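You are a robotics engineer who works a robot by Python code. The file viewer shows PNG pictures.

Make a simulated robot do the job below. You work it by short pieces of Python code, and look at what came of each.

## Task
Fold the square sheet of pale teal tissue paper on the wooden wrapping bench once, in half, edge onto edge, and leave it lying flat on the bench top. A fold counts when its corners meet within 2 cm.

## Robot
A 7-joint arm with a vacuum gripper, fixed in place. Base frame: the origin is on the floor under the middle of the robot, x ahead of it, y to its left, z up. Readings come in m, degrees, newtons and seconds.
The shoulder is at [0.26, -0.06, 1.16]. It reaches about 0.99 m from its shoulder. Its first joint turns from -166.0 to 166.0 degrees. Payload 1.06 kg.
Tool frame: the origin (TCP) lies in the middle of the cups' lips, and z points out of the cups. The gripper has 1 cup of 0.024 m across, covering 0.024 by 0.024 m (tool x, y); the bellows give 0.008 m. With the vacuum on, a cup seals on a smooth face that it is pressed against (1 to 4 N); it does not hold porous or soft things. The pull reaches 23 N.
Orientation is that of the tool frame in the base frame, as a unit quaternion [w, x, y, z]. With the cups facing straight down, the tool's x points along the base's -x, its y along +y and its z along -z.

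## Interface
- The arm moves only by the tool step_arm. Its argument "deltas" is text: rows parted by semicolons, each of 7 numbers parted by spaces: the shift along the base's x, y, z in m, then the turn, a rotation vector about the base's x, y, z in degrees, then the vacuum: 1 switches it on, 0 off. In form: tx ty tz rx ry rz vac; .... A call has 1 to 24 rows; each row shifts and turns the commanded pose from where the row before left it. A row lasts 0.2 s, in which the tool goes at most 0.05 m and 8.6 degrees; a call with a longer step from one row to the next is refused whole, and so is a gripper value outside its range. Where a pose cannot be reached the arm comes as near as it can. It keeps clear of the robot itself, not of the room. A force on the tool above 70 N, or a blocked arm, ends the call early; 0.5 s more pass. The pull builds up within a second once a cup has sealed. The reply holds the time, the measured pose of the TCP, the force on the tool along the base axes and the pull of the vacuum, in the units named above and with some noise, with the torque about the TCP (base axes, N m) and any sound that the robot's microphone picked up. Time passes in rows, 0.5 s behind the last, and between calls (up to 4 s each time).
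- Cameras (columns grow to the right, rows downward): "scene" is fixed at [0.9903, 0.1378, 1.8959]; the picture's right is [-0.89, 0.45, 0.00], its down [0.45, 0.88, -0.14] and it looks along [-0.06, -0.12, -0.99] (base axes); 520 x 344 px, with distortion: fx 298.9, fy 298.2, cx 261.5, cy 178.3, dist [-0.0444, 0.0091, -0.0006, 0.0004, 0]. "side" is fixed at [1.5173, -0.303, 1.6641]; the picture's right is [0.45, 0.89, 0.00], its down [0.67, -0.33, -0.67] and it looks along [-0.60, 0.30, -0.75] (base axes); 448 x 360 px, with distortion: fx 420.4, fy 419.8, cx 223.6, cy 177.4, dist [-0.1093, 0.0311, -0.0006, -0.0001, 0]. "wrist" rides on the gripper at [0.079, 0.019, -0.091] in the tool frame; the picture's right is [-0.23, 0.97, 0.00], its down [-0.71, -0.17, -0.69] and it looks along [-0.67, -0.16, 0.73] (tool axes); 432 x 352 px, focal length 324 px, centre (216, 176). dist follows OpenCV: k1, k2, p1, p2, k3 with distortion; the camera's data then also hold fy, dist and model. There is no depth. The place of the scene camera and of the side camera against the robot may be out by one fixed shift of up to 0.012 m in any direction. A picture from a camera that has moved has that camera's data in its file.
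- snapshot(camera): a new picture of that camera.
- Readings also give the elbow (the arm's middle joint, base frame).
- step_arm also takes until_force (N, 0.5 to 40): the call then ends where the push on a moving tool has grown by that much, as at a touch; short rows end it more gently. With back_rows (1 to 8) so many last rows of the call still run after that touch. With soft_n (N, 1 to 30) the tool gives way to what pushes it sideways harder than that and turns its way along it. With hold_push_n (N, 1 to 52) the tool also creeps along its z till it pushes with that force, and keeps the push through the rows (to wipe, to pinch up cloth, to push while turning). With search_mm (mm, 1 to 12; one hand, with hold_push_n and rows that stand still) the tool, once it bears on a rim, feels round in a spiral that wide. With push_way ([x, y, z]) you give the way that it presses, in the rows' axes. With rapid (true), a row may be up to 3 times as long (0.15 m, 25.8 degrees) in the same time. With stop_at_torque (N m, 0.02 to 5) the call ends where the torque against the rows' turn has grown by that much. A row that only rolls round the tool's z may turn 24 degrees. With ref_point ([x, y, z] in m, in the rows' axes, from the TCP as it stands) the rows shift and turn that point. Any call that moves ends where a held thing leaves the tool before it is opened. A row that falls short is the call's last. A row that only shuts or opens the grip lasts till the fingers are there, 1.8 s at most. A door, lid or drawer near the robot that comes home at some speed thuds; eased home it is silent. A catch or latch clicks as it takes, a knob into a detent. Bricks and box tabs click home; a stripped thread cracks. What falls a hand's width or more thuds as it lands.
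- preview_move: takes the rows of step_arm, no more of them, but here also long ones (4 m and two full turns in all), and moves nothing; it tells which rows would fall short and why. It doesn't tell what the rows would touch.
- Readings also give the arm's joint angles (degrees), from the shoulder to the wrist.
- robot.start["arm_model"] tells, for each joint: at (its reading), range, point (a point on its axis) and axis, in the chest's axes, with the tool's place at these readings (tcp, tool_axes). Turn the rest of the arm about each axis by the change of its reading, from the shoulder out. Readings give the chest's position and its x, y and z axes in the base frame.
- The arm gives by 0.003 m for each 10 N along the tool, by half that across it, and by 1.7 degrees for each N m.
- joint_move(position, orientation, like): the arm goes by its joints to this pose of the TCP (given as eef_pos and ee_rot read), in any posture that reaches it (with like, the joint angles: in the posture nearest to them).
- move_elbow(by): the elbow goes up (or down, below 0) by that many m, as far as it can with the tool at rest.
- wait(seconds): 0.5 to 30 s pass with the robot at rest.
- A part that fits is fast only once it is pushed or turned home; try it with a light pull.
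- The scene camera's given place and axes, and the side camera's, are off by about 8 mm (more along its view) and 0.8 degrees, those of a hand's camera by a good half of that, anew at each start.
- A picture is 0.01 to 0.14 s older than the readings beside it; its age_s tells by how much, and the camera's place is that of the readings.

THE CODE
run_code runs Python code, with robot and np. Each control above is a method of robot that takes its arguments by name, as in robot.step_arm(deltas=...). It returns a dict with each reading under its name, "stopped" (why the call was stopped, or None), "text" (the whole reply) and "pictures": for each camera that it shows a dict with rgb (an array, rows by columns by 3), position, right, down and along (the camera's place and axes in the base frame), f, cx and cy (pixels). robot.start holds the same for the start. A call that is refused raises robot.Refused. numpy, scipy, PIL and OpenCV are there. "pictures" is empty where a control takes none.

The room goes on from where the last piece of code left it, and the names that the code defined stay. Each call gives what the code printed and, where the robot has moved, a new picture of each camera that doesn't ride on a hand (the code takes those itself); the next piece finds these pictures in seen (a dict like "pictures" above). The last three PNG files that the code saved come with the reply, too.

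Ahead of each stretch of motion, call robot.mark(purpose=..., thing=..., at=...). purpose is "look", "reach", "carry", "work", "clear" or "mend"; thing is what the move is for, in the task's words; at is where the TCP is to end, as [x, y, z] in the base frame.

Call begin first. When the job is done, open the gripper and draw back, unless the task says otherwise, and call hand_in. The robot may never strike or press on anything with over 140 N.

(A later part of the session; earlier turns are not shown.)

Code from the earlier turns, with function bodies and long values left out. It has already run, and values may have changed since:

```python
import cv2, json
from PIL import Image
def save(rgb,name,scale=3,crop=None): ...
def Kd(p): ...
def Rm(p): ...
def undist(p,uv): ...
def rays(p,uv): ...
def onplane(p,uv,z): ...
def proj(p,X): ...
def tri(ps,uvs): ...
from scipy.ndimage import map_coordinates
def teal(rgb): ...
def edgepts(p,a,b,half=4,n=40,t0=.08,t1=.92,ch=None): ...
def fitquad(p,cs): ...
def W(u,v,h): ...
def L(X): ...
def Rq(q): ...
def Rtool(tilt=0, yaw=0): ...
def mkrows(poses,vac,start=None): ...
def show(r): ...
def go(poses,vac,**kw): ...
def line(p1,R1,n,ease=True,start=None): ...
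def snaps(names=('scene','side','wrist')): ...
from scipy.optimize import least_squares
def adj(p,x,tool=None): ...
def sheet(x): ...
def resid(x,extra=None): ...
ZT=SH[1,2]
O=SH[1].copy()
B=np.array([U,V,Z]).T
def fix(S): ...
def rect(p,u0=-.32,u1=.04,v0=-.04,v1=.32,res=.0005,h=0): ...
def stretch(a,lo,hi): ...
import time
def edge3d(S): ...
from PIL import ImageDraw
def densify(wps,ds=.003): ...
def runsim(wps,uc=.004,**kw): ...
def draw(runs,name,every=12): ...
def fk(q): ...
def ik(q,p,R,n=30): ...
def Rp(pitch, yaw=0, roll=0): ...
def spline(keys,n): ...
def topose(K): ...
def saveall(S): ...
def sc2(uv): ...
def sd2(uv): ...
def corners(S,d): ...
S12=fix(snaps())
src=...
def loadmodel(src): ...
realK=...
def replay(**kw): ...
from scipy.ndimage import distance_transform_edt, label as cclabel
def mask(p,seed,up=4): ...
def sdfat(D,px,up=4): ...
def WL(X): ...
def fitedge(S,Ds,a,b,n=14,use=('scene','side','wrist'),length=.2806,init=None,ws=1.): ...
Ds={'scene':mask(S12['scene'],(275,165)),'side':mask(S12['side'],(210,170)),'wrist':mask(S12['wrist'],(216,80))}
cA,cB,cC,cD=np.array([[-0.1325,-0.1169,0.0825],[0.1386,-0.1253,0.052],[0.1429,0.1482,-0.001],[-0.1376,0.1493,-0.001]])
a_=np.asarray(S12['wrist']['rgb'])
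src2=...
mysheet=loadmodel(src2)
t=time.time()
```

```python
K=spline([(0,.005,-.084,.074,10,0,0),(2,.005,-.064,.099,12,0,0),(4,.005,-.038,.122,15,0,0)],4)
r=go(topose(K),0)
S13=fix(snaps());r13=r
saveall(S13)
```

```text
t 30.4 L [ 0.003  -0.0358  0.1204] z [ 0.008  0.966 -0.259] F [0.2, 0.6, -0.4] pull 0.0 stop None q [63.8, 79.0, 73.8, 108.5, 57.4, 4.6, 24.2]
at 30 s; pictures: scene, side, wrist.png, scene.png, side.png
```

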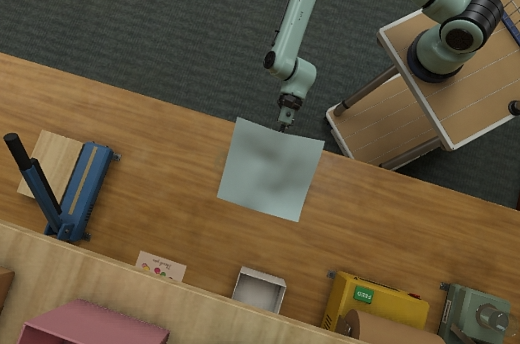

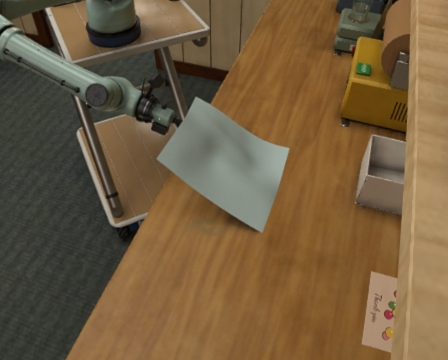

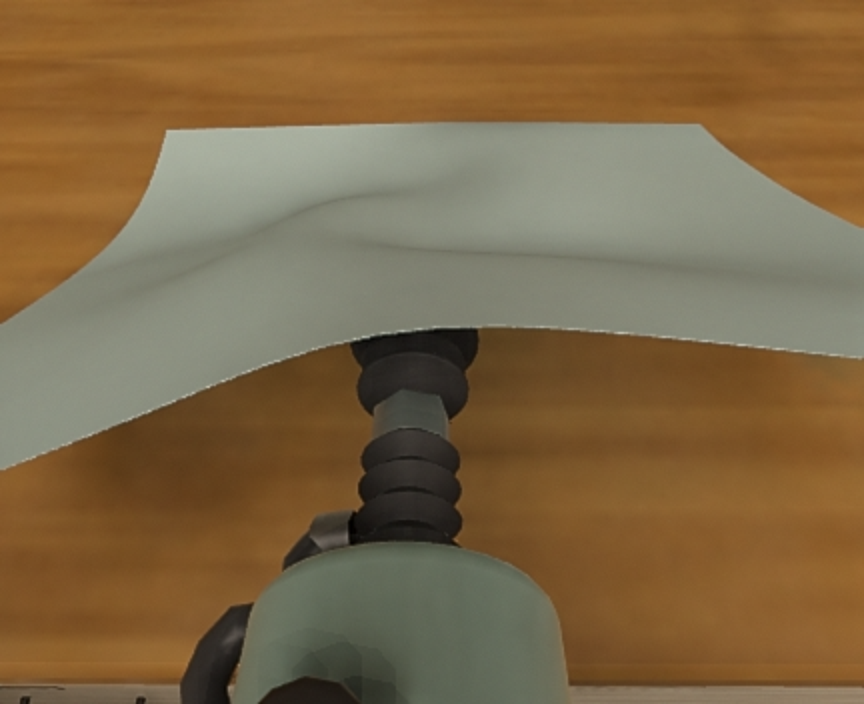

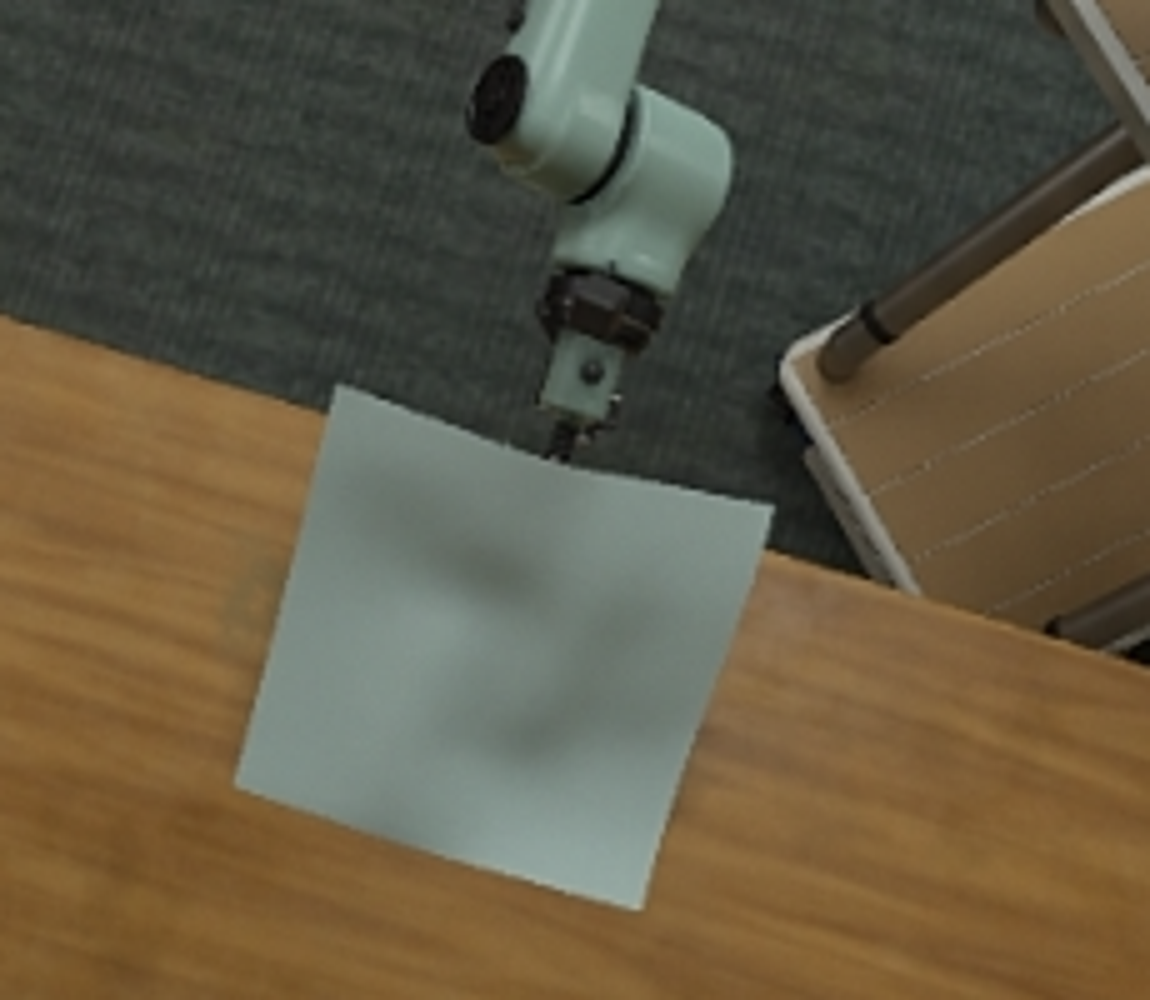

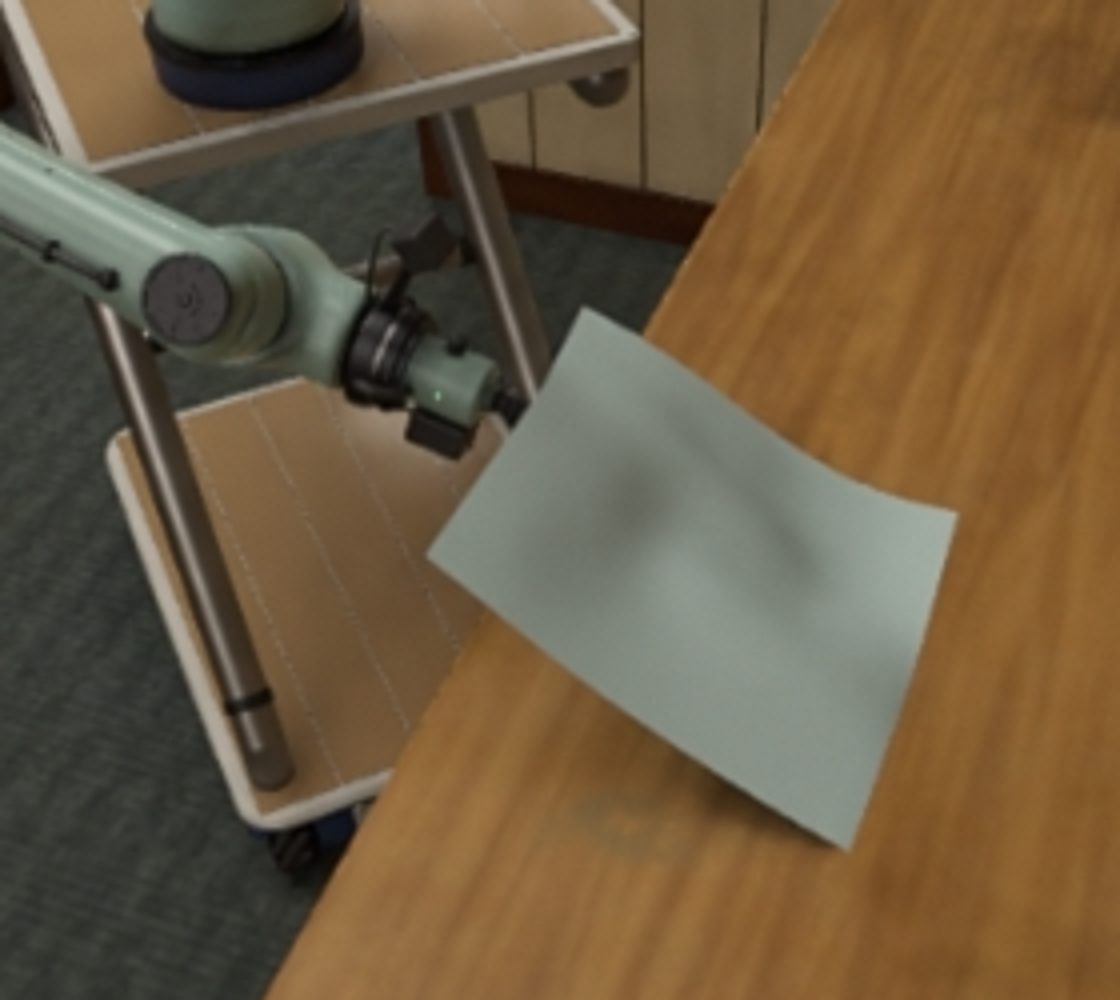

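```python
S14=fix(snaps())
c=corners(S13,{'A':((337,383),(426,555)),'B':((774,507),(584,306)),'C':((642,910),(958,513)),'D':((234,786),(849,853))})
Ds={'scene':mask(S14['scene'],(275,175)),'side':mask(S14['side'],(225,170)),'wrist':mask(S14['wrist'],(216,100))}
for nm in('AD','BC','DC'):
    X=fitedge(S14,Ds,c[nm[0]],c[nm[1]]);print(nm);print((X.T*1000).round(0).astype(int))
# near edge: wrist outline against the scene camera's outline
def nearedge(S,cols,row0,row1,D):
    a=np.asarray(S['wrist']['rgb'],float)[...,2];out=[]
    for x in cols:
        col=a[row0:row1,x];i=np.argmax(col<85);rr=rays(S['wrist'],[(x,row0+i-.5)])[0];ts=np.linspace(.03,.3,1000)
        P=S['wrist']['position']+ts[:,None]*rr;d=sdfat(D,proj(S['scene'],P));j=np.argmax(d<0);out.append(L(P[j]))
    return np.array(out)
print((nearedge(S14,range(5,430,30),160,260,Ds['scene']).T*1000).round())
Ds12=mask(S12['scene'],(275,165))
print((nearedge(S12,range(5,430,30),160,260,Ds12).T*1000).round())
a_=np.asarray(S14['side']['rgb']);save(stretch(a_,100,190),'a.png',7,(135,85,305,240))
a_=np.asarray(S14['wrist']['rgb']);save(stretch(a_,110,195),'c.png',3)
```

```text
A [-0.1325 -0.0629  0.1436] [0.0005 0.0005]
B [ 0.136  -0.0812  0.1038] [0.0001 0.0001]
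C [ 0.142   0.1729 -0.0032] [0.0008 0.0008]
D [-0.1387  0.1757 -0.0034] [0.0001 0.0001]
AD
[[-132 -133 -134 -134 -134 -135 -136 -136 -137 -137 -137 -138 -138 -138
  -137]
 [ -62  -46  -30  -14    2   18   35   52   69   86  104  122  140  158
   175]
 [ 144  132  120  108   95   83   73   63   52   42   33   24   15    7
    -2]]
BC
[[136 137 138 139 139 138 138 138 138 138 139 139 140 141 141]
 [-81 -63 -45 -28 -11   6  23  41  58  76  94 113 132 152 172]
 [103  95  87  76  66  56  46  37  27  17   9   3  -1  -3  -3]]
DC
[[-138 -118  -98  -79  -59  -39  -19    1   21   41   61   81  101  121
   141]
 [ 175  175  176  176  176  176  176  177  177  176  176  175  174  174
   172]
 [  -1    0    0    0    1    1    1    0    0    0    0    0    0    0
    -3]]
[[ 66.  55.  44.  34.  25.  15.   6.  -2. -11. -19. -28. -36. -45. -53.
  -62.]
 [-66. -64. -62. -59. -57. -55. -54. -53. -54. -54. -54. -55. -56. -57.
  -57.]
 [129. 133. 137. 141. 144. 146. 148. 150. 150. 150. 149. 150. 149. 148.
  148.]]
[[  65.   54.   44.   34.   25.   15.    7.   -2.  -10.  -19.  -28.  -36.
   -45.  -54.  -63.]
 [-116. -114. -113. -112. -110. -109. -108. -107. -108. -108. -109. -109.
  -110. -111. -112.]
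 [  79.   82.   86.   90.   93.   95.   96.   97.   98.   97.   96.   96.
    94.   93.   92.]]
at 30 s; pictures: a.png, c.png
```

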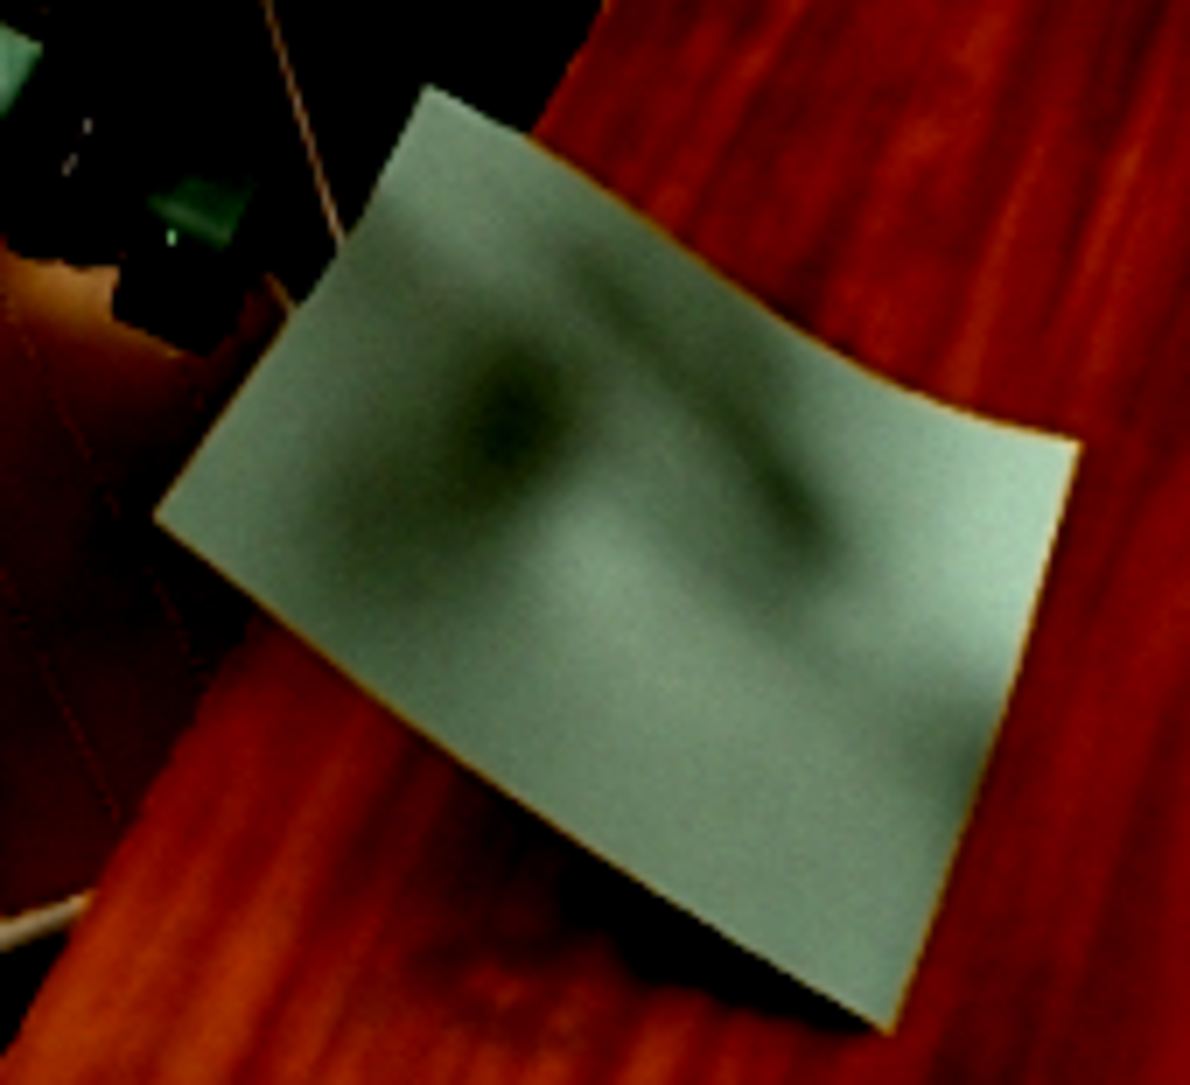

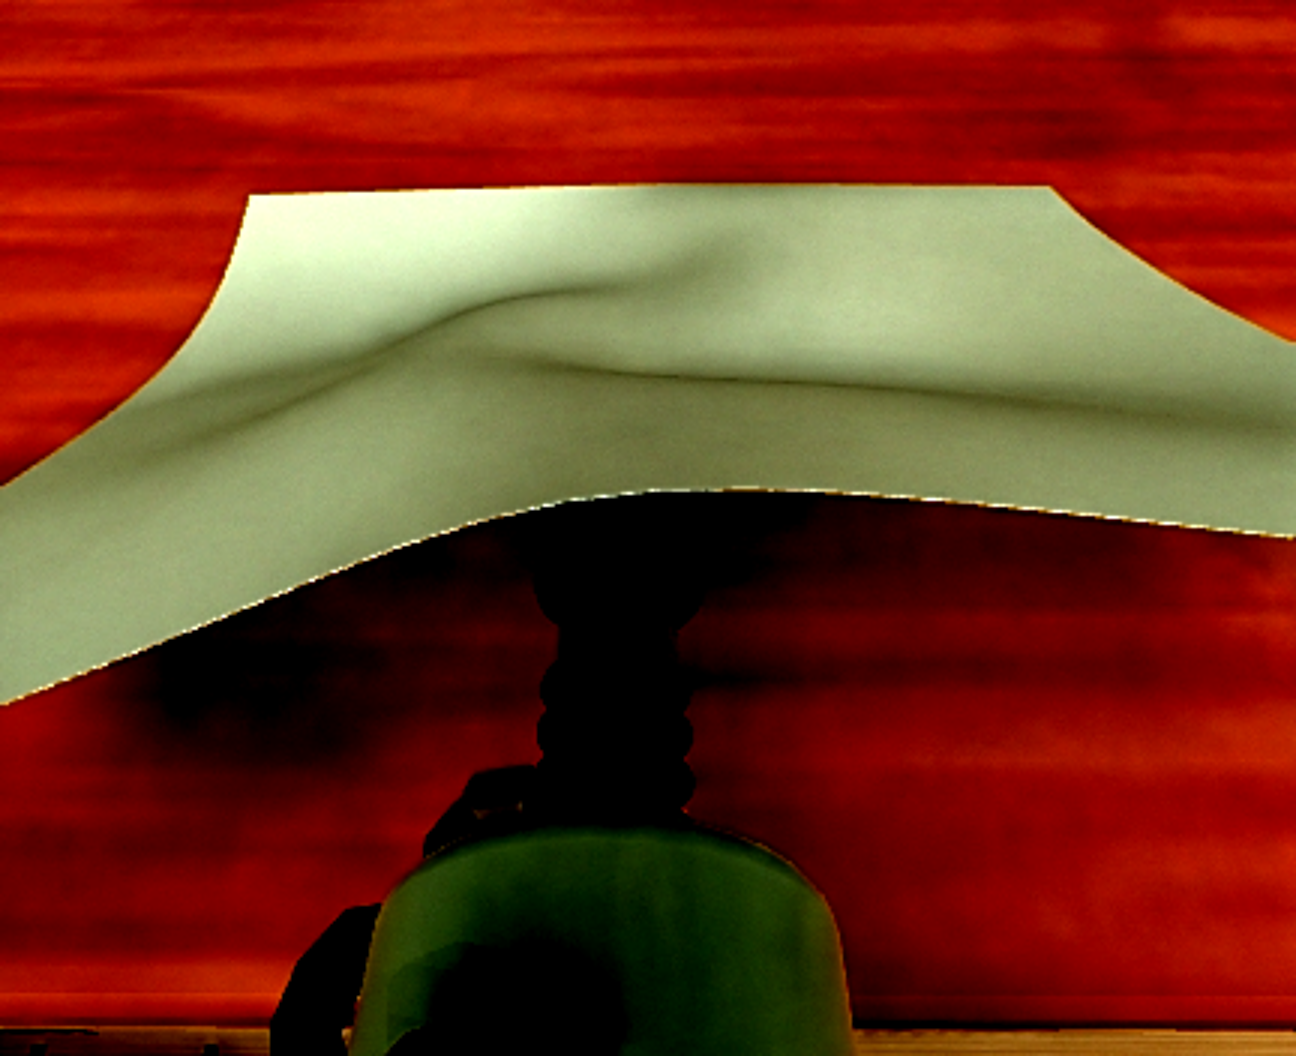

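```python
K=spline([(0,.005,-.038,.122,15,0,0),(3,.005,.0,.160,18,0,0),(6,.005,.048,.188,22,0,0)],6)
r=go(topose(K),0)
S15=fix(snaps());r15=r
saveall(S15)
```

```text
t 32.1 L [0.0047 0.0477 0.1877] z [ 0.005  0.927 -0.376] F [-0.7, -0.6, 0.1] pull 0.1 stop None q [47.0, 58.6, 64.6, 99.5, 63.2, 8.1, 40.8]
at 32 s; pictures: scene, side, wrist.png, scene.png, side.png
```

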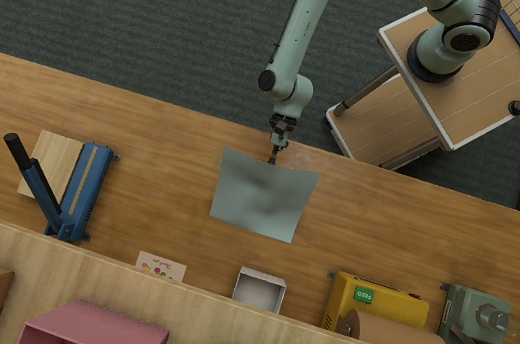

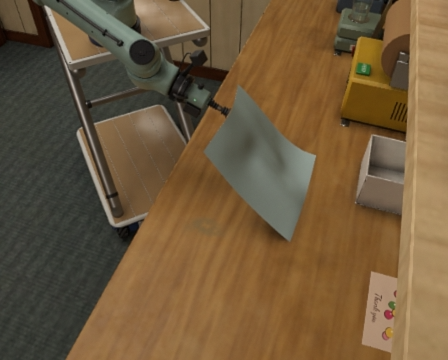

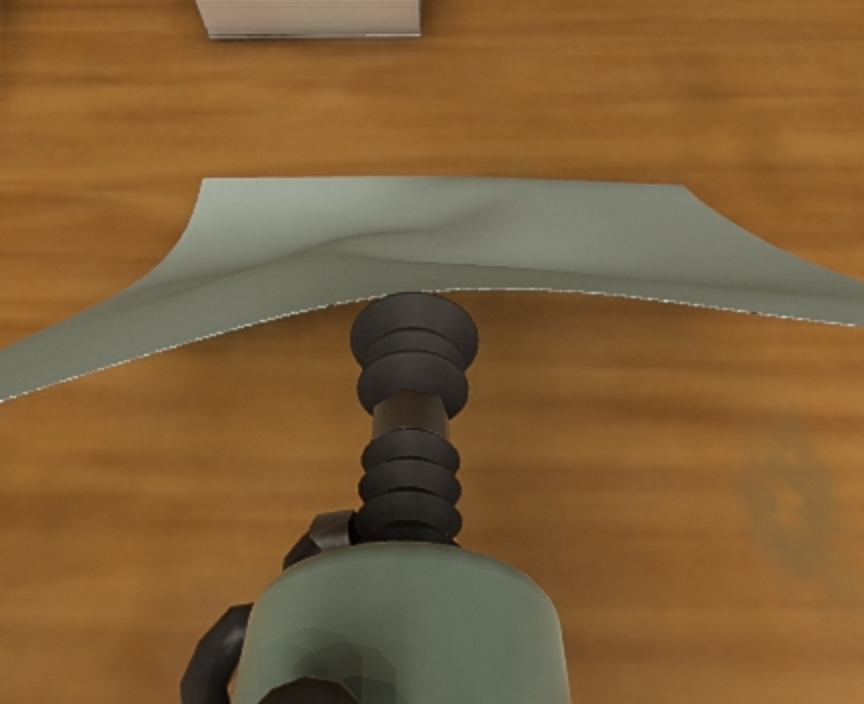

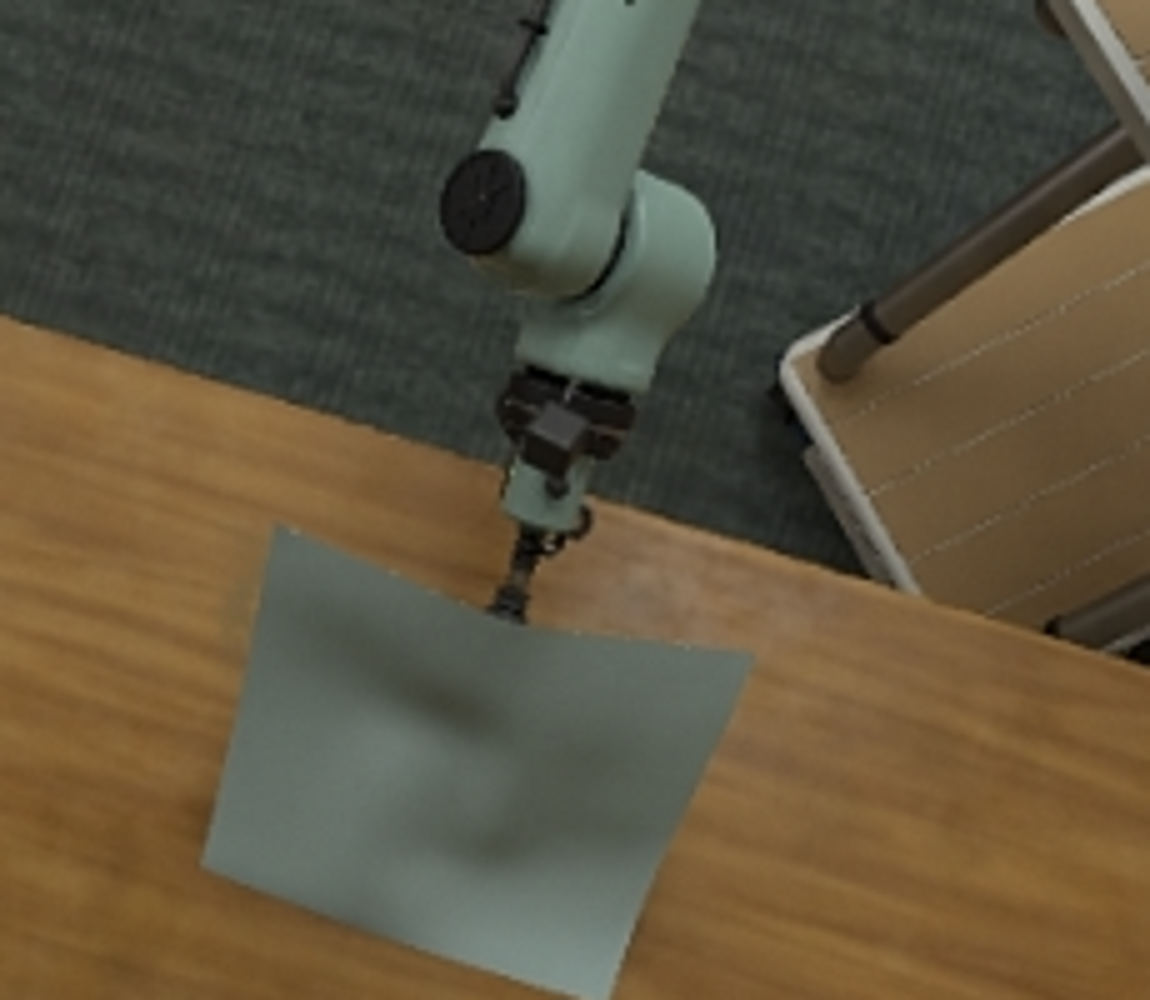

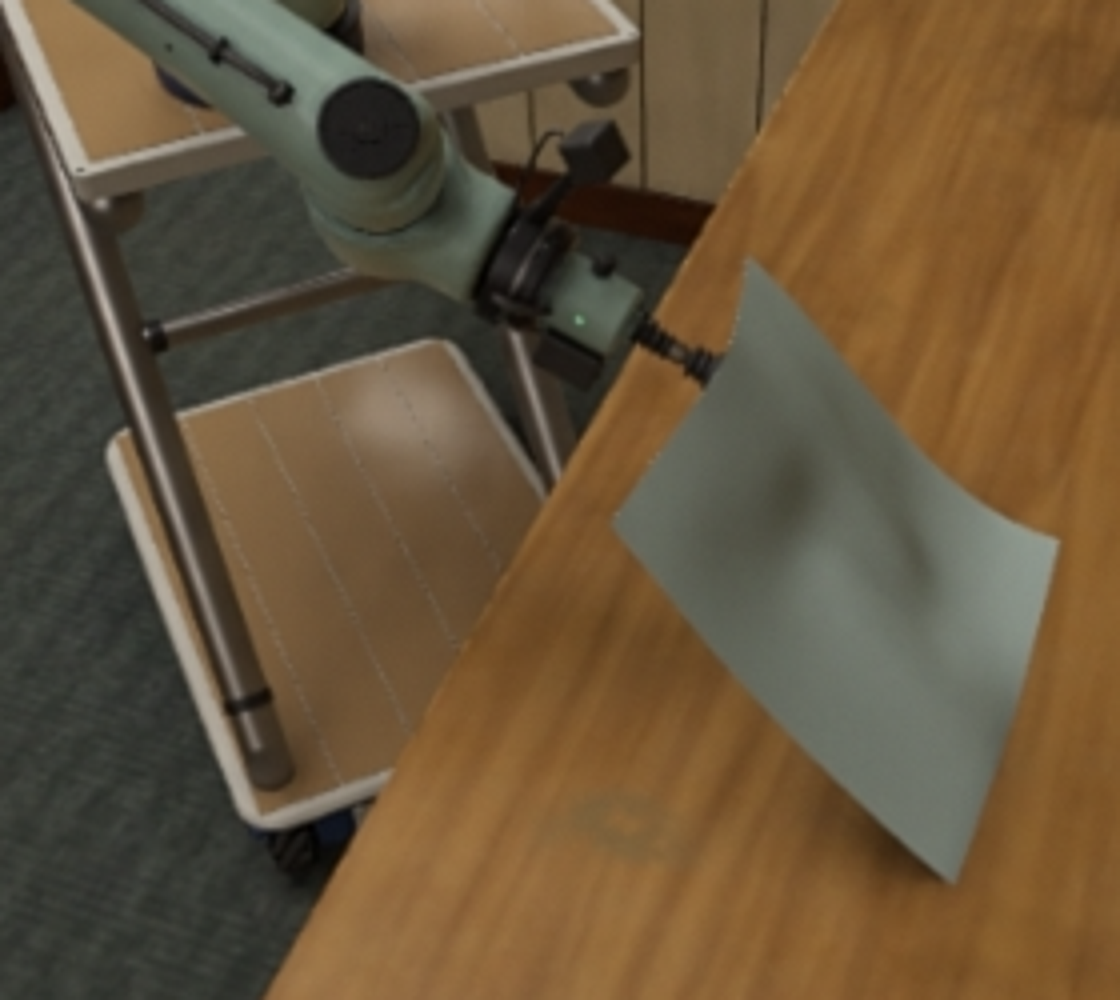

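```python
def saveall(S):
    save(S['wrist']['rgb'],'wrist.png',2);save(S['scene']['rgb'],'scene.png',5,(160,80,390,290));save(S['side']['rgb'],'side.png',4,(90,30,380,290))
c=corners(S15,{'A':((275,523),(612,521)),'B':((756,653),(749,257)),'C':((606,1012),(1060,541)),'D':((201,864),(953,887))})
def sc2(uv): return np.array(uv)/5+[160,80]-.4
def sd2(uv): return np.array(uv)/4+[90,30]-.375
print('box base',L(onplane(S15['wrist'],np.array([[208,39],[421,36]])/2,ZT)).round(3))
print('real  droop -.017 -.020  A(-.117,.0825) B(-.125,.052) D .149 C .148')
t=time.time();keep={}
for N,ell,alt in[(6,.025,2),(6,.04,2),(6,.025,1),(6,.04,1),(8,.025,2),(8,.04,2),(8,.025,1),(8,.04,1),(8,.05,1),(4,.05,1),(4,.04,2)]:
      s,d=replay(mub=.3,muf=1.2,ks=1000,N=N,ell=ell,alt=alt);n=N+1;keep[N,ell,alt]=s
      print(N,ell,alt,d.round(3),s.X[[0,N//2,N],1:].round(3).tolist(),s.X[[n*N,n*n-1],1].round(3),round(time.time()-t))
```

```text
A [-0.1295  0.0387  0.1983] [0.001 0.001]
B [0.1422 0.0225 0.1629] [0.002 0.002]
C [ 0.1386  0.2421 -0.003 ] [0.0001 0.0001]
D [-0.1428  0.233  -0.0025] [0.002 0.002]
box base [[0.15  0.358 0.   ]
 [0.009 0.36  0.   ]]
real  droop -.017 -.020  A(-.117,.0825) B(-.125,.052) D .149 C .148
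6 0.025 2 [-0.056 -0.053] [[-0.102, -0.059], [-0.105, -0.058], [-0.108, -0.057]] [0.131 0.131] 3
6 0.04 2 [-0.046 -0.04 ] [[-0.122, -0.049], [-0.126, -0.046], [-0.129, -0.043]] [0.133 0.133] 5
6 0.025 1 [-0.054 -0.054] [[-0.106, -0.058], [-0.105, -0.058], [-0.106, -0.058]] [0.131 0.131] 7
6 0.04 1 [-0.043 -0.043] [[-0.125, -0.047], [-0.124, -0.047], [-0.125, -0.047]] [0.132 0.133] 9
8 0.025 2 [-0.065 -0.064] [[-0.097, -0.068], [-0.099, -0.067], [-0.101, -0.067]] [0.129 0.13 ] 14
8 0.04 2 [-0.056 -0.053] [[-0.115, -0.06], [-0.119, -0.057], [-0.121, -0.055]] [0.131 0.132] 17
8 0.025 1 [-0.065 -0.065] [[-0.099, -0.067], [-0.099, -0.067], [-0.099, -0.067]] [0.129 0.129] 21
8 0.04 1 [-0.054 -0.054] [[-0.119, -0.057], [-0.119, -0.057], [-0.119, -0.057]] [0.132 0.132] 25
8 0.05 1 [-0.046 -0.046] [[-0.131, -0.045], [-0.131, -0.044], [-0.131, -0.044]] [0.133 0.133] 28
4 0.05 1 [-0.057 -0.057] [[-0.119, -0.057], [-0.119, -0.057], [-0.119, -0.057]] [0.132 0.132] 30
4 0.04 2 [-0.066 -0.064] [[-0.102, -0.066], [-0.103, -0.066], [-0.106, -0.065]] [0.132 0.133] 31
at 32 s; pictures: none, as the robot has not moved
```

```python
def replay2(Kk,noise=0,seed=0,**kw):
    s=mysheet.Sheet(**kw)
    if noise: s.X[:,2]+=np.random.RandomState(seed).rand(s.n)*noise
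    for i in range(6): s.step(mysheet.pose(*Kk[0][:4]))
    for k in Kk: s.step(mysheet.pose(*k[:4]),outer=2,inner=5)
    for i in range(3): s.step(mysheet.pose(*k[:4]),outer=2,inner=5)
    return s
Kk=realK[realK[:,2]>-.016]
print('real  A(-.117,.0825) mid(-.107,.097) B(-.125,.052) D .149 C .148')
t=time.time()
for N,ell,alt in[(6,.015,2),(6,.03,2),(6,.045,2),(6,.015,1),(6,.03,1),(6,.045,1),(8,.015,2),(8,.03,2),(8,.045,2),(8,.015,1),(8,.03,1),(8,.045,1),(4,.05,1),(4,.04,2),(7,.04,1),(7,.06,1),(5,.05,1)]:
      s=replay2(Kk,mub=.3,muf=1.2,ks=1000,N=N,ell=ell,alt=alt);n=N+1;keep[N,ell,alt]=s
      print(N,ell,alt,s.X[[0,N//2,N],1:].round(3).tolist(),s.X[[n*N,n*n-1],1].round(3),round(time.time()-t))
```

```text
real  A(-.117,.0825) mid(-.107,.097) B(-.125,.052) D .149 C .148
6 0.015 2 [[-0.119, -0.014], [-0.106, 0.101], [-0.154, 0.022]] [0.14  0.116] 3
6 0.03 2 [[-0.142, 0.035], [-0.1, 0.106], [-0.134, 0.074]] [0.131 0.126] 6
6 0.045 2 [[-0.105, 0.105], [-0.095, 0.11], [-0.109, 0.1]] [0.129 0.127] 8
6 0.015 1 [[-0.105, 0.011], [-0.094, 0.109], [-0.105, 0.011]] [0.125 0.125] 11
6 0.03 1 [[-0.137, 0.05], [-0.096, 0.108], [-0.137, 0.05]] [0.127 0.127] 14
6 0.045 1 [[-0.117, 0.092], [-0.097, 0.109], [-0.117, 0.092]] [0.13 0.13] 17
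8 0.015 2 [[-0.142, 0.044], [-0.097, 0.104], [-0.139, 0.068]] [0.128 0.123] 23
8 0.03 2 [[-0.139, 0.035], [-0.097, 0.108], [-0.125, 0.086]] [0.127 0.126] 29
8 0.045 2 [[-0.111, 0.1], [-0.098, 0.108], [-0.114, 0.095]] [0.132 0.129] 33
8 0.015 1 [[-0.126, 0.084], [-0.093, 0.106], [-0.126, 0.084]] [0.126 0.126] 37
8 0.03 1 [[-0.124, 0.089], [-0.097, 0.109], [-0.124, 0.089]] [0.126 0.126] 42
8 0.045 1 [[-0.121, 0.088], [-0.099, 0.108], [-0.121, 0.088]] [0.13 0.13] 47
4 0.05 1 [[-0.121, 0.089], [-0.099, 0.108], [-0.121, 0.089]] [0.131 0.131] 49
4 0.04 2 [[-0.133, 0.072], [-0.1, 0.106], [-0.132, 0.074]] [0.131 0.129] 52
7 0.04 1 [[-0.139, 0.062], [-0.106, 0.1], [-0.116, 0.096]] [0.128 0.128] 56
7 0.06 1 [[-0.115, 0.094], [-0.101, 0.106], [-0.112, 0.097]] [0.132 0.132] 60
5 0.05 1 [[-0.113, 0.1], [-0.096, 0.11], [-0.124, 0.089]] [0.128 0.128] 63
at 32 s; pictures: none, as the robot has not moved
```

```python
r=robot.wait(seconds=15);show(r)
S16=fix(snaps());r16=r
saveall(S16)
```

```text
t 47.9 L [0.005  0.0477 0.1875] z [ 0.005  0.927 -0.376] F [-0.3, -0.3, -0.6] pull 0.1 stop None q [47.1, 58.6, 64.7, 99.5, 63.3, 8.1, 40.7]
at 48 s; pictures: scene, side, wrist.png, scene.png, side.png
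```

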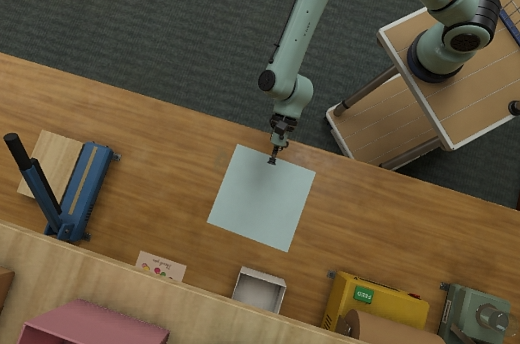

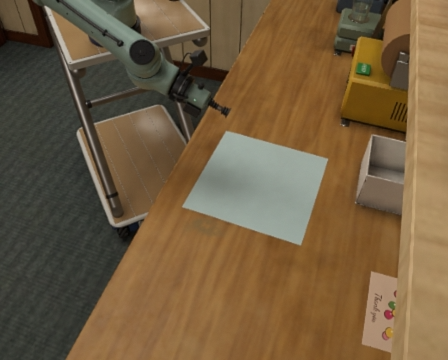

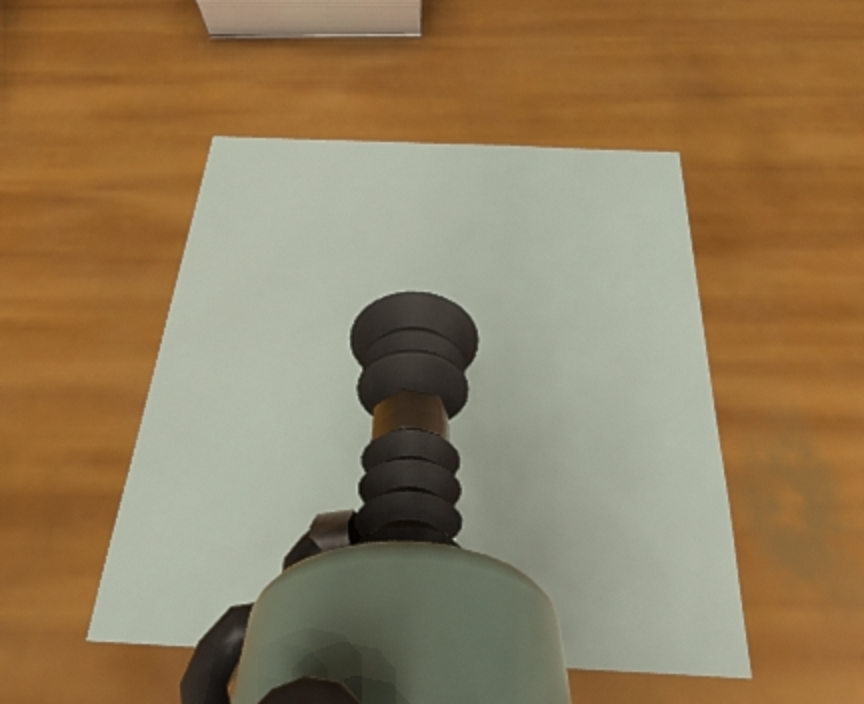

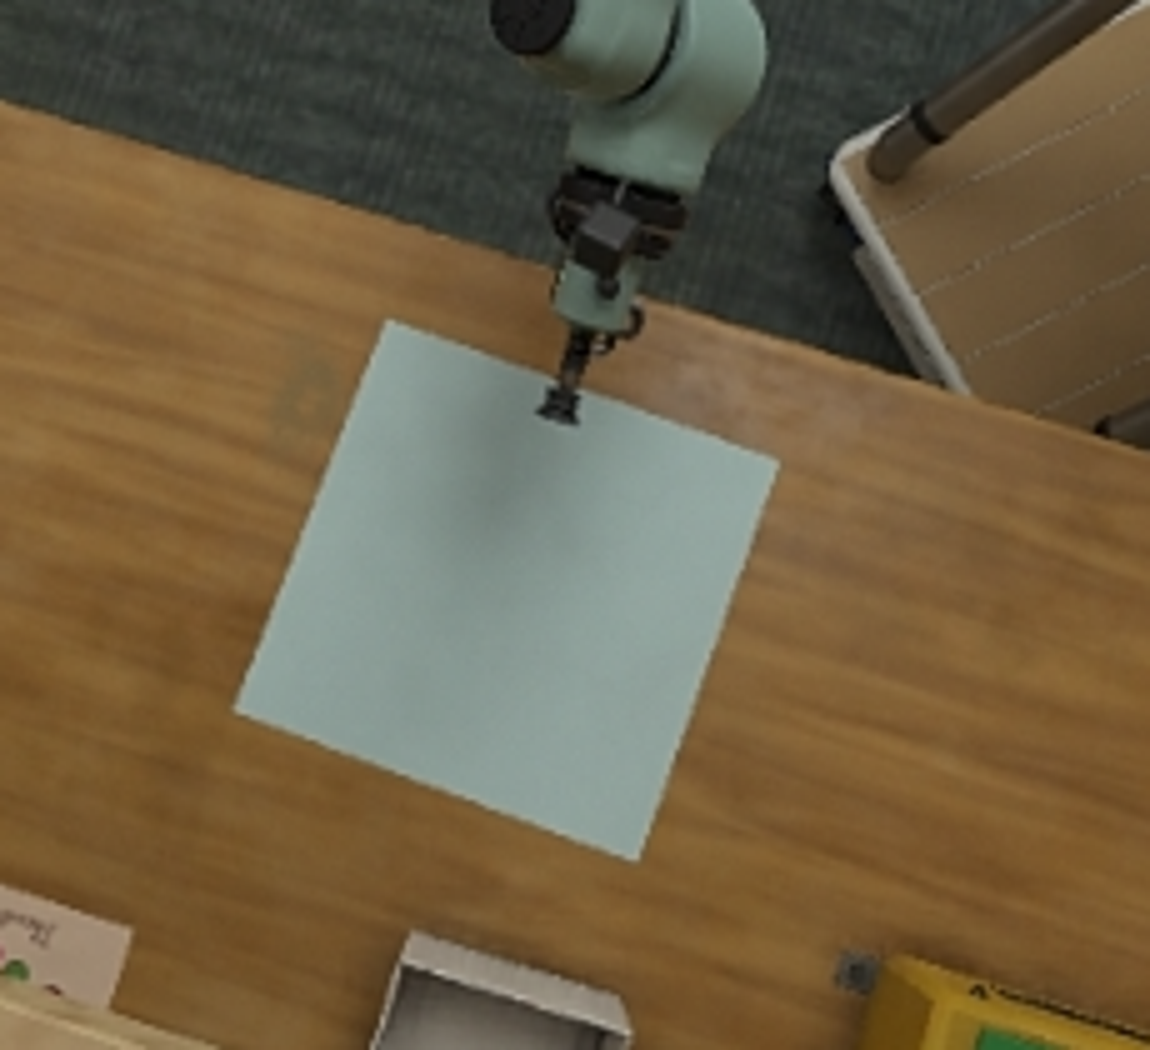

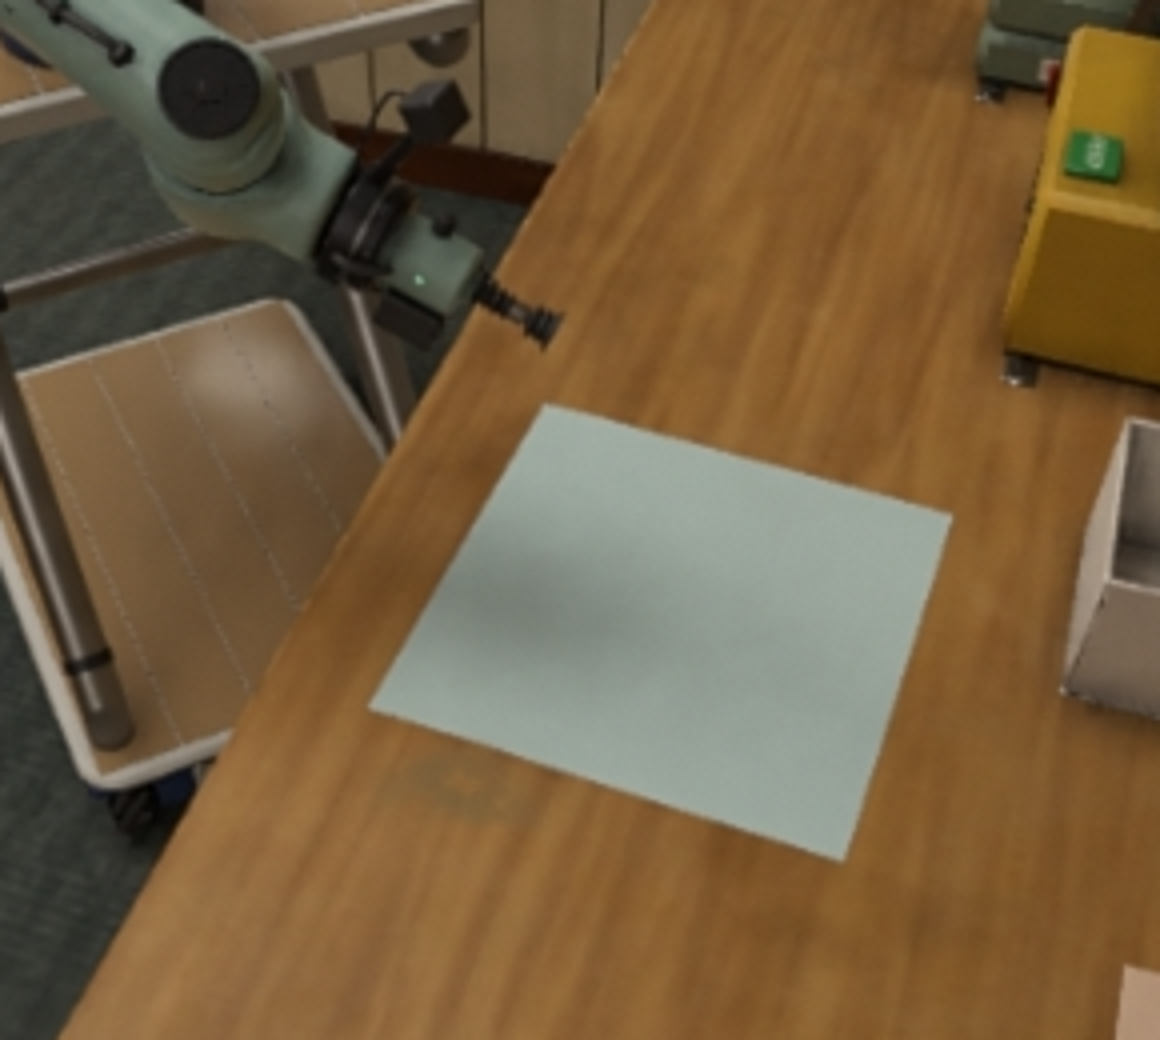

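```python
qq=fitquad(S16['side'],np.array([sd2(x) for x in((369,709),(546,403),(953,515),(845,862))]));Q16=L(onplane(S16['side'],qq,ZT));print(Q16.round(4))
AD12=np.array([[-132,-134,-134,-135,-135,-136,-136,-136,-136,-136,-136,-137,-137,-137,-136],[-117,-98,-80,-62,-43,-25,-6,13,31,51,70,89,109,128,148],[83,75,67,60,52,44,37,31,24,18,13,9,6,3,0]]).T/1000
BC12=np.array([[138,138,140,141,140,140,141,141,141,142,141,142,142,143,142],[-125,-105,-86,-66,-47,-28,-10,9,29,48,68,88,108,128,148],[52,49,44,38,32,26,19,12,7,4,1,0,0,0,0]]).T/1000
def tentinit(s):
    a=s.M[:,0]/.28;b=s.M[:,1]/.28;f=lambda C:np.array([np.interp(b,np.linspace(0,1,15),C[:,k]) for k in range(3)]).T
    X=f(AD12)*(1-a[:,None])+f(BC12)*a[:,None]
    X+=((1-np.hypot(2*a-1,.12))*(1-b))[:,None]*np.array([0,.015,.034]);return X
def shade(s,size=300,light=(0.1,-.35,1)):
    im=Image.new('L',(size,size),255);D=ImageDraw.Draw(im);l=np.array(light)/np.linalg.norm(light)
    for t in s.T:
        n=np.cross(s.X[t[1]]-s.X[t[0]],s.X[t[2]]-s.X[t[0]]);n/=np.linalg.norm(n)
        D.polygon([tuple((s.M[i]*[-1,1]/.28*.94+[.97,.03])*size) for i in t],fill=int(np.clip((n@l-.45)/.55,0,1)*240))
    return im
print('real  A(-.117,.0825) mid(-.107,.097) B(-.125,.052) D .149 C .148')
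t=time.time();ims=[]
for N,ell,alt in[(6,.065,0),(6,.065,1),(6,.065,2),(8,.075,0),(8,.075,1),(8,.075,2),(10,.07,1),(10,.07,2)]:
  for ks in(100,3000):
    s=mysheet.Sheet(N=N,ell=ell,alt=alt,ks=ks,mub=.4,muf=1.2);s.X=tentinit(s);s.visc=30;ps_=mysheet.pose(.004,-.0837,.069,10)
    for i in range(4): s.step(ps_)
    s.visc=.3
    for i in range(25): s.step(ps_,outer=2,inner=4)
    n=N+1;print(N,ell,alt,ks,s.X[[0,N//2,N],1:].round(3).tolist(),s.X[[n*N,n*n-1],1].round(3),s.X[[n*(N//2),n*(N//2)+N//2,n*(N//2)+N],2].round(3),round(time.time()-t));ims.append(np.asarray(shade(s)))
Image.fromarray(np.vstack([np.hstack(ims[i:i+4]) for i in range(0,16,4)])).save('a.png')
```

```text
[[-0.1301 -0.0168  0.    ]
 [ 0.1494 -0.0036  0.    ]
 [ 0.135   0.2768  0.    ]
 [-0.1452  0.2632  0.    ]]
real  A(-.117,.0825) mid(-.107,.097) B(-.125,.052) D .149 C .148
6 0.065 0 100 [[-0.12, 0.079], [-0.103, 0.101], [-0.114, 0.087]] [0.138 0.144] [0.006 0.008 0.014] 2
6 0.065 0 3000 [[-0.124, 0.066], [-0.109, 0.096], [-0.118, 0.074]] [0.146 0.151] [0.017 0.038 0.028] 4
6 0.065 1 100 [[-0.116, 0.087], [-0.101, 0.102], [-0.114, 0.086]] [0.14  0.142] [0.01  0.007 0.01 ] 5
6 0.065 1 3000 [[-0.122, 0.07], [-0.109, 0.096], [-0.12, 0.07]] [0.147 0.15 ] [0.023 0.036 0.022] 7
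6 0.065 2 100 [[-0.116, 0.088], [-0.102, 0.101], [-0.118, 0.079]] [0.141 0.14 ] [0.014 0.008 0.006] 8
6 0.065 2 3000 [[-0.12, 0.074], [-0.109, 0.096], [-0.121, 0.066]] [0.149 0.149] [0.028 0.038 0.018] 9
8 0.075 0 100 [[-0.119, 0.08], [-0.103, 0.1], [-0.111, 0.092]] [0.139 0.145] [0.007 0.011 0.017] 12
8 0.075 0 3000 [[-0.12, 0.077], [-0.105, 0.099], [-0.111, 0.092]] [0.141 0.147] [0.009 0.02  0.022] 14
8 0.075 1 100 [[-0.116, 0.087], [-0.103, 0.101], [-0.114, 0.086]] [0.141 0.143] [0.011 0.01  0.011] 15
8 0.075 1 3000 [[-0.113, 0.091], [-0.103, 0.101], [-0.111, 0.091]] [0.142 0.144] [0.013 0.011 0.013] 17
8 0.075 2 100 [[-0.112, 0.093], [-0.103, 0.1], [-0.116, 0.079]] [0.143 0.142] [0.017 0.011 0.006] 20
8 0.075 2 3000 [[-0.112, 0.092], [-0.105, 0.098], [-0.117, 0.077]] [0.146 0.144] [0.023 0.02  0.01 ] 22
10 0.07 1 100 [[-0.113, 0.084], [-0.1, 0.098], [-0.111, 0.084]] [0.144 0.146] [0.01  0.008 0.01 ] 24
10 0.07 1 3000 [[-0.113, 0.091], [-0.103, 0.101], [-0.11, 0.091]] [0.141 0.143] [0.012 0.009 0.012] 28
10 0.07 2 100 [[-0.111, 0.09], [-0.1, 0.098], [-0.114, 0.077]] [0.146 0.144] [0.014 0.009 0.005] 31
10 0.07 2 3000 [[-0.104, 0.105], [-0.101, 0.102], [-0.111, 0.088]] [0.142 0.14 ] [0.016 0.01  0.006] 34
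at 48 s; pictures: a.png
```

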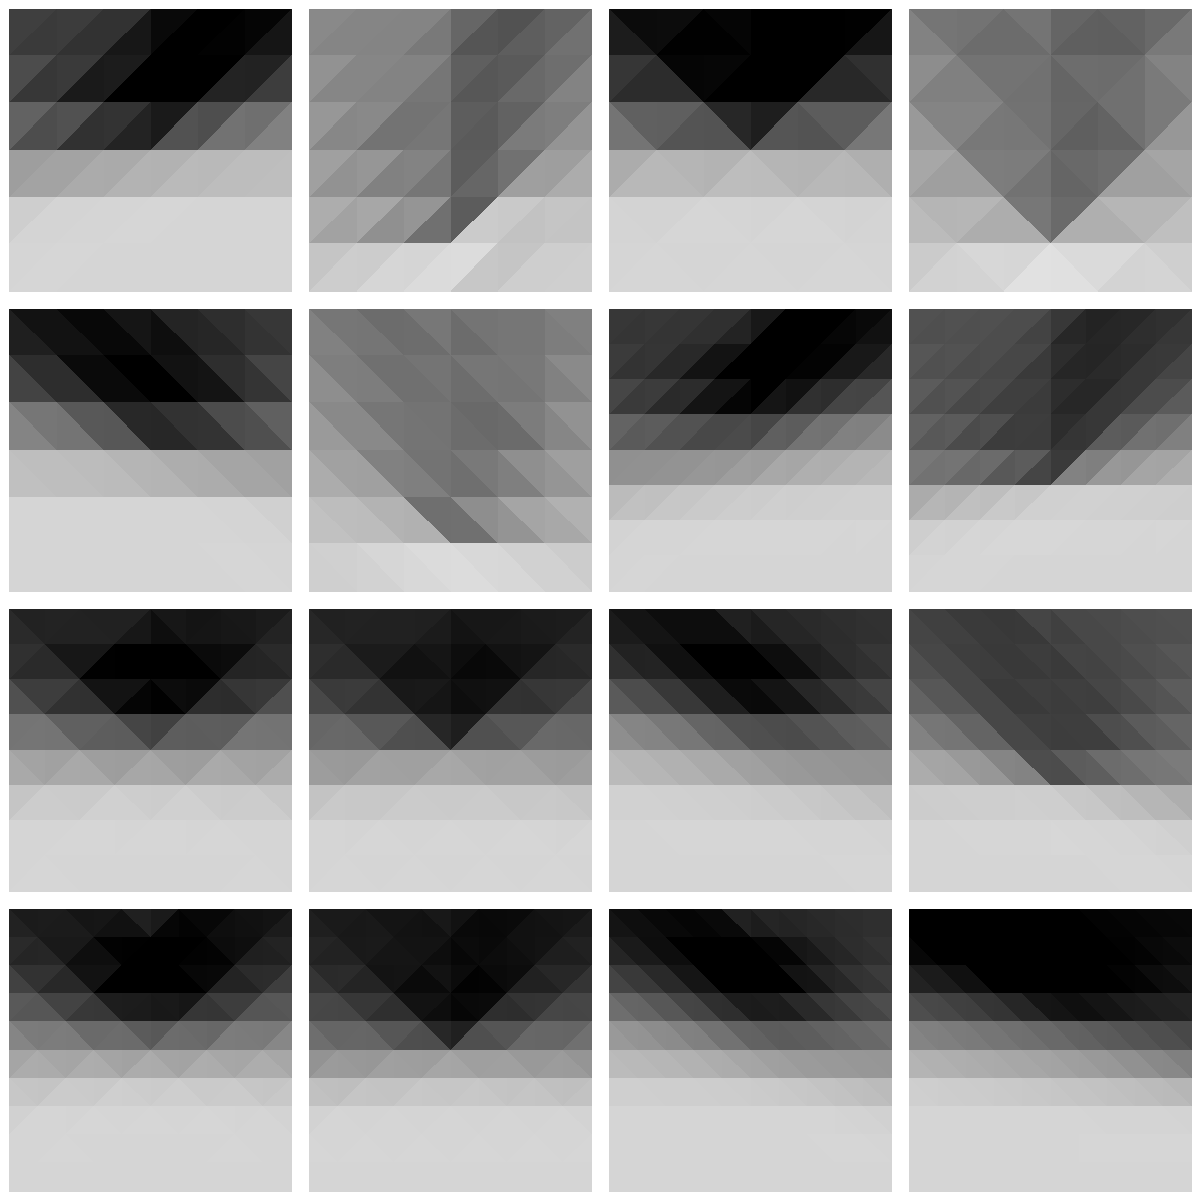

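```python
print('real  droop -.017 -.020  A(-.117,.0825) B(-.125,.052) D .149 C .148')
def replay(inner=10,**kw):
    s=mysheet.Sheet(**kw)
    for i in range(10): s.step(mysheet.pose(0,-.3,-.1,0),inner=inner)
    d=s.X[[0,s.N],2].copy()
    for k in realK: s.step(mysheet.pose(*(k[:4]-[0,0,.002,0])),outer=2,inner=inner)
    for i in range(6): s.step(mysheet.pose(*(k[:4]-[0,0,.002,0])),outer=2,inner=inner)
    return s,d
t=time.time();ims=[]
for N,ell,alt in[(6,.065,0),(6,.065,1),(8,.075,0),(8,.075,1)]:
  for ks,mub in((3e4,.4),(3e5,.4),(3e4,.8),(3e5,.15)):
      s,d=replay(N=N,ell=ell,alt=alt,mub=mub,muf=1.2,ks=ks);n=N+1
      print(N,ell,alt,ks,mub,d.round(3),s.X[[0,N//2,N],1:].round(3).tolist(),s.X[[n*N,n*n-1],1].round(3),round(time.time()-t));ims.append(np.asarray(shade(s)))
Image.fromarray(np.vstack([np.hstack(ims[i:i+4]) for i in range(0,16,4)])).save('a.png')
```

```text
real  droop -.017 -.020  A(-.117,.0825) B(-.125,.052) D .149 C .148
6 0.065 0 30000.0 0.4 [-0.016 -0.02 ] [[-0.109, 0.096], [-0.096, 0.107], [-0.102, 0.107]] [0.131 0.133] 5
6 0.065 0 300000.0 0.4 [-0.016 -0.02 ] [[-0.12, 0.084], [-0.101, 0.104], [-0.115, 0.091]] [0.133 0.135] 12
6 0.065 0 30000.0 0.8 [-0.016 -0.02 ] [[-0.109, 0.097], [-0.096, 0.107], [-0.102, 0.106]] [0.132 0.133] 18
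6 0.065 0 300000.0 0.15 [-0.016 -0.02 ] [[-0.119, 0.081], [-0.102, 0.103], [-0.115, 0.089]] [0.137 0.14 ] 26
6 0.065 1 30000.0 0.4 [-0.017 -0.017] [[-0.105, 0.101], [-0.097, 0.107], [-0.105, 0.101]] [0.133 0.133] 34
6 0.065 1 300000.0 0.4 [-0.017 -0.017] [[-0.12, 0.084], [-0.102, 0.104], [-0.12, 0.084]] [0.134 0.134] 41
6 0.065 1 30000.0 0.8 [-0.017 -0.017] [[-0.105, 0.101], [-0.097, 0.107], [-0.105, 0.101]] [0.133 0.133] 49
6 0.065 1 300000.0 0.15 [-0.017 -0.017] [[-0.119, 0.084], [-0.102, 0.103], [-0.12, 0.083]] [0.137 0.137] 57
8 0.075 0 30000.0 0.4 [-0.017 -0.022] [[-0.117, 0.086], [-0.101, 0.106], [-0.103, 0.108]] [0.132 0.138] 65
8 0.075 0 300000.0 0.4 [-0.017 -0.022] [[-0.116, 0.087], [-0.104, 0.103], [-0.11, 0.098]] [0.137 0.14 ] 75
8 0.075 0 30000.0 0.8 [-0.017 -0.022] [[-0.116, 0.09], [-0.101, 0.107], [-0.105, 0.106]] [0.131 0.135] 84
8 0.075 0 300000.0 0.15 [-0.017 -0.022] [[-0.115, 0.085], [-0.103, 0.101], [-0.108, 0.097]] [0.141 0.144] 96
8 0.075 1 30000.0 0.4 [-0.019 -0.019] [[-0.107, 0.101], [-0.099, 0.107], [-0.107, 0.101]] [0.134 0.134] 105
8 0.075 1 300000.0 0.4 [-0.018 -0.018] [[-0.11, 0.096], [-0.104, 0.103], [-0.11, 0.096]] [0.139 0.139] 116
8 0.075 1 30000.0 0.8 [-0.019 -0.019] [[-0.107, 0.101], [-0.099, 0.108], [-0.107, 0.101]] [0.133 0.133] 127
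8 0.075 1 300000.0 0.15 [-0.018 -0.018] [[-0.11, 0.093], [-0.104, 0.101], [-0.11, 0.093]] [0.143 0.143] 140
at 48 s; pictures: a.png
```

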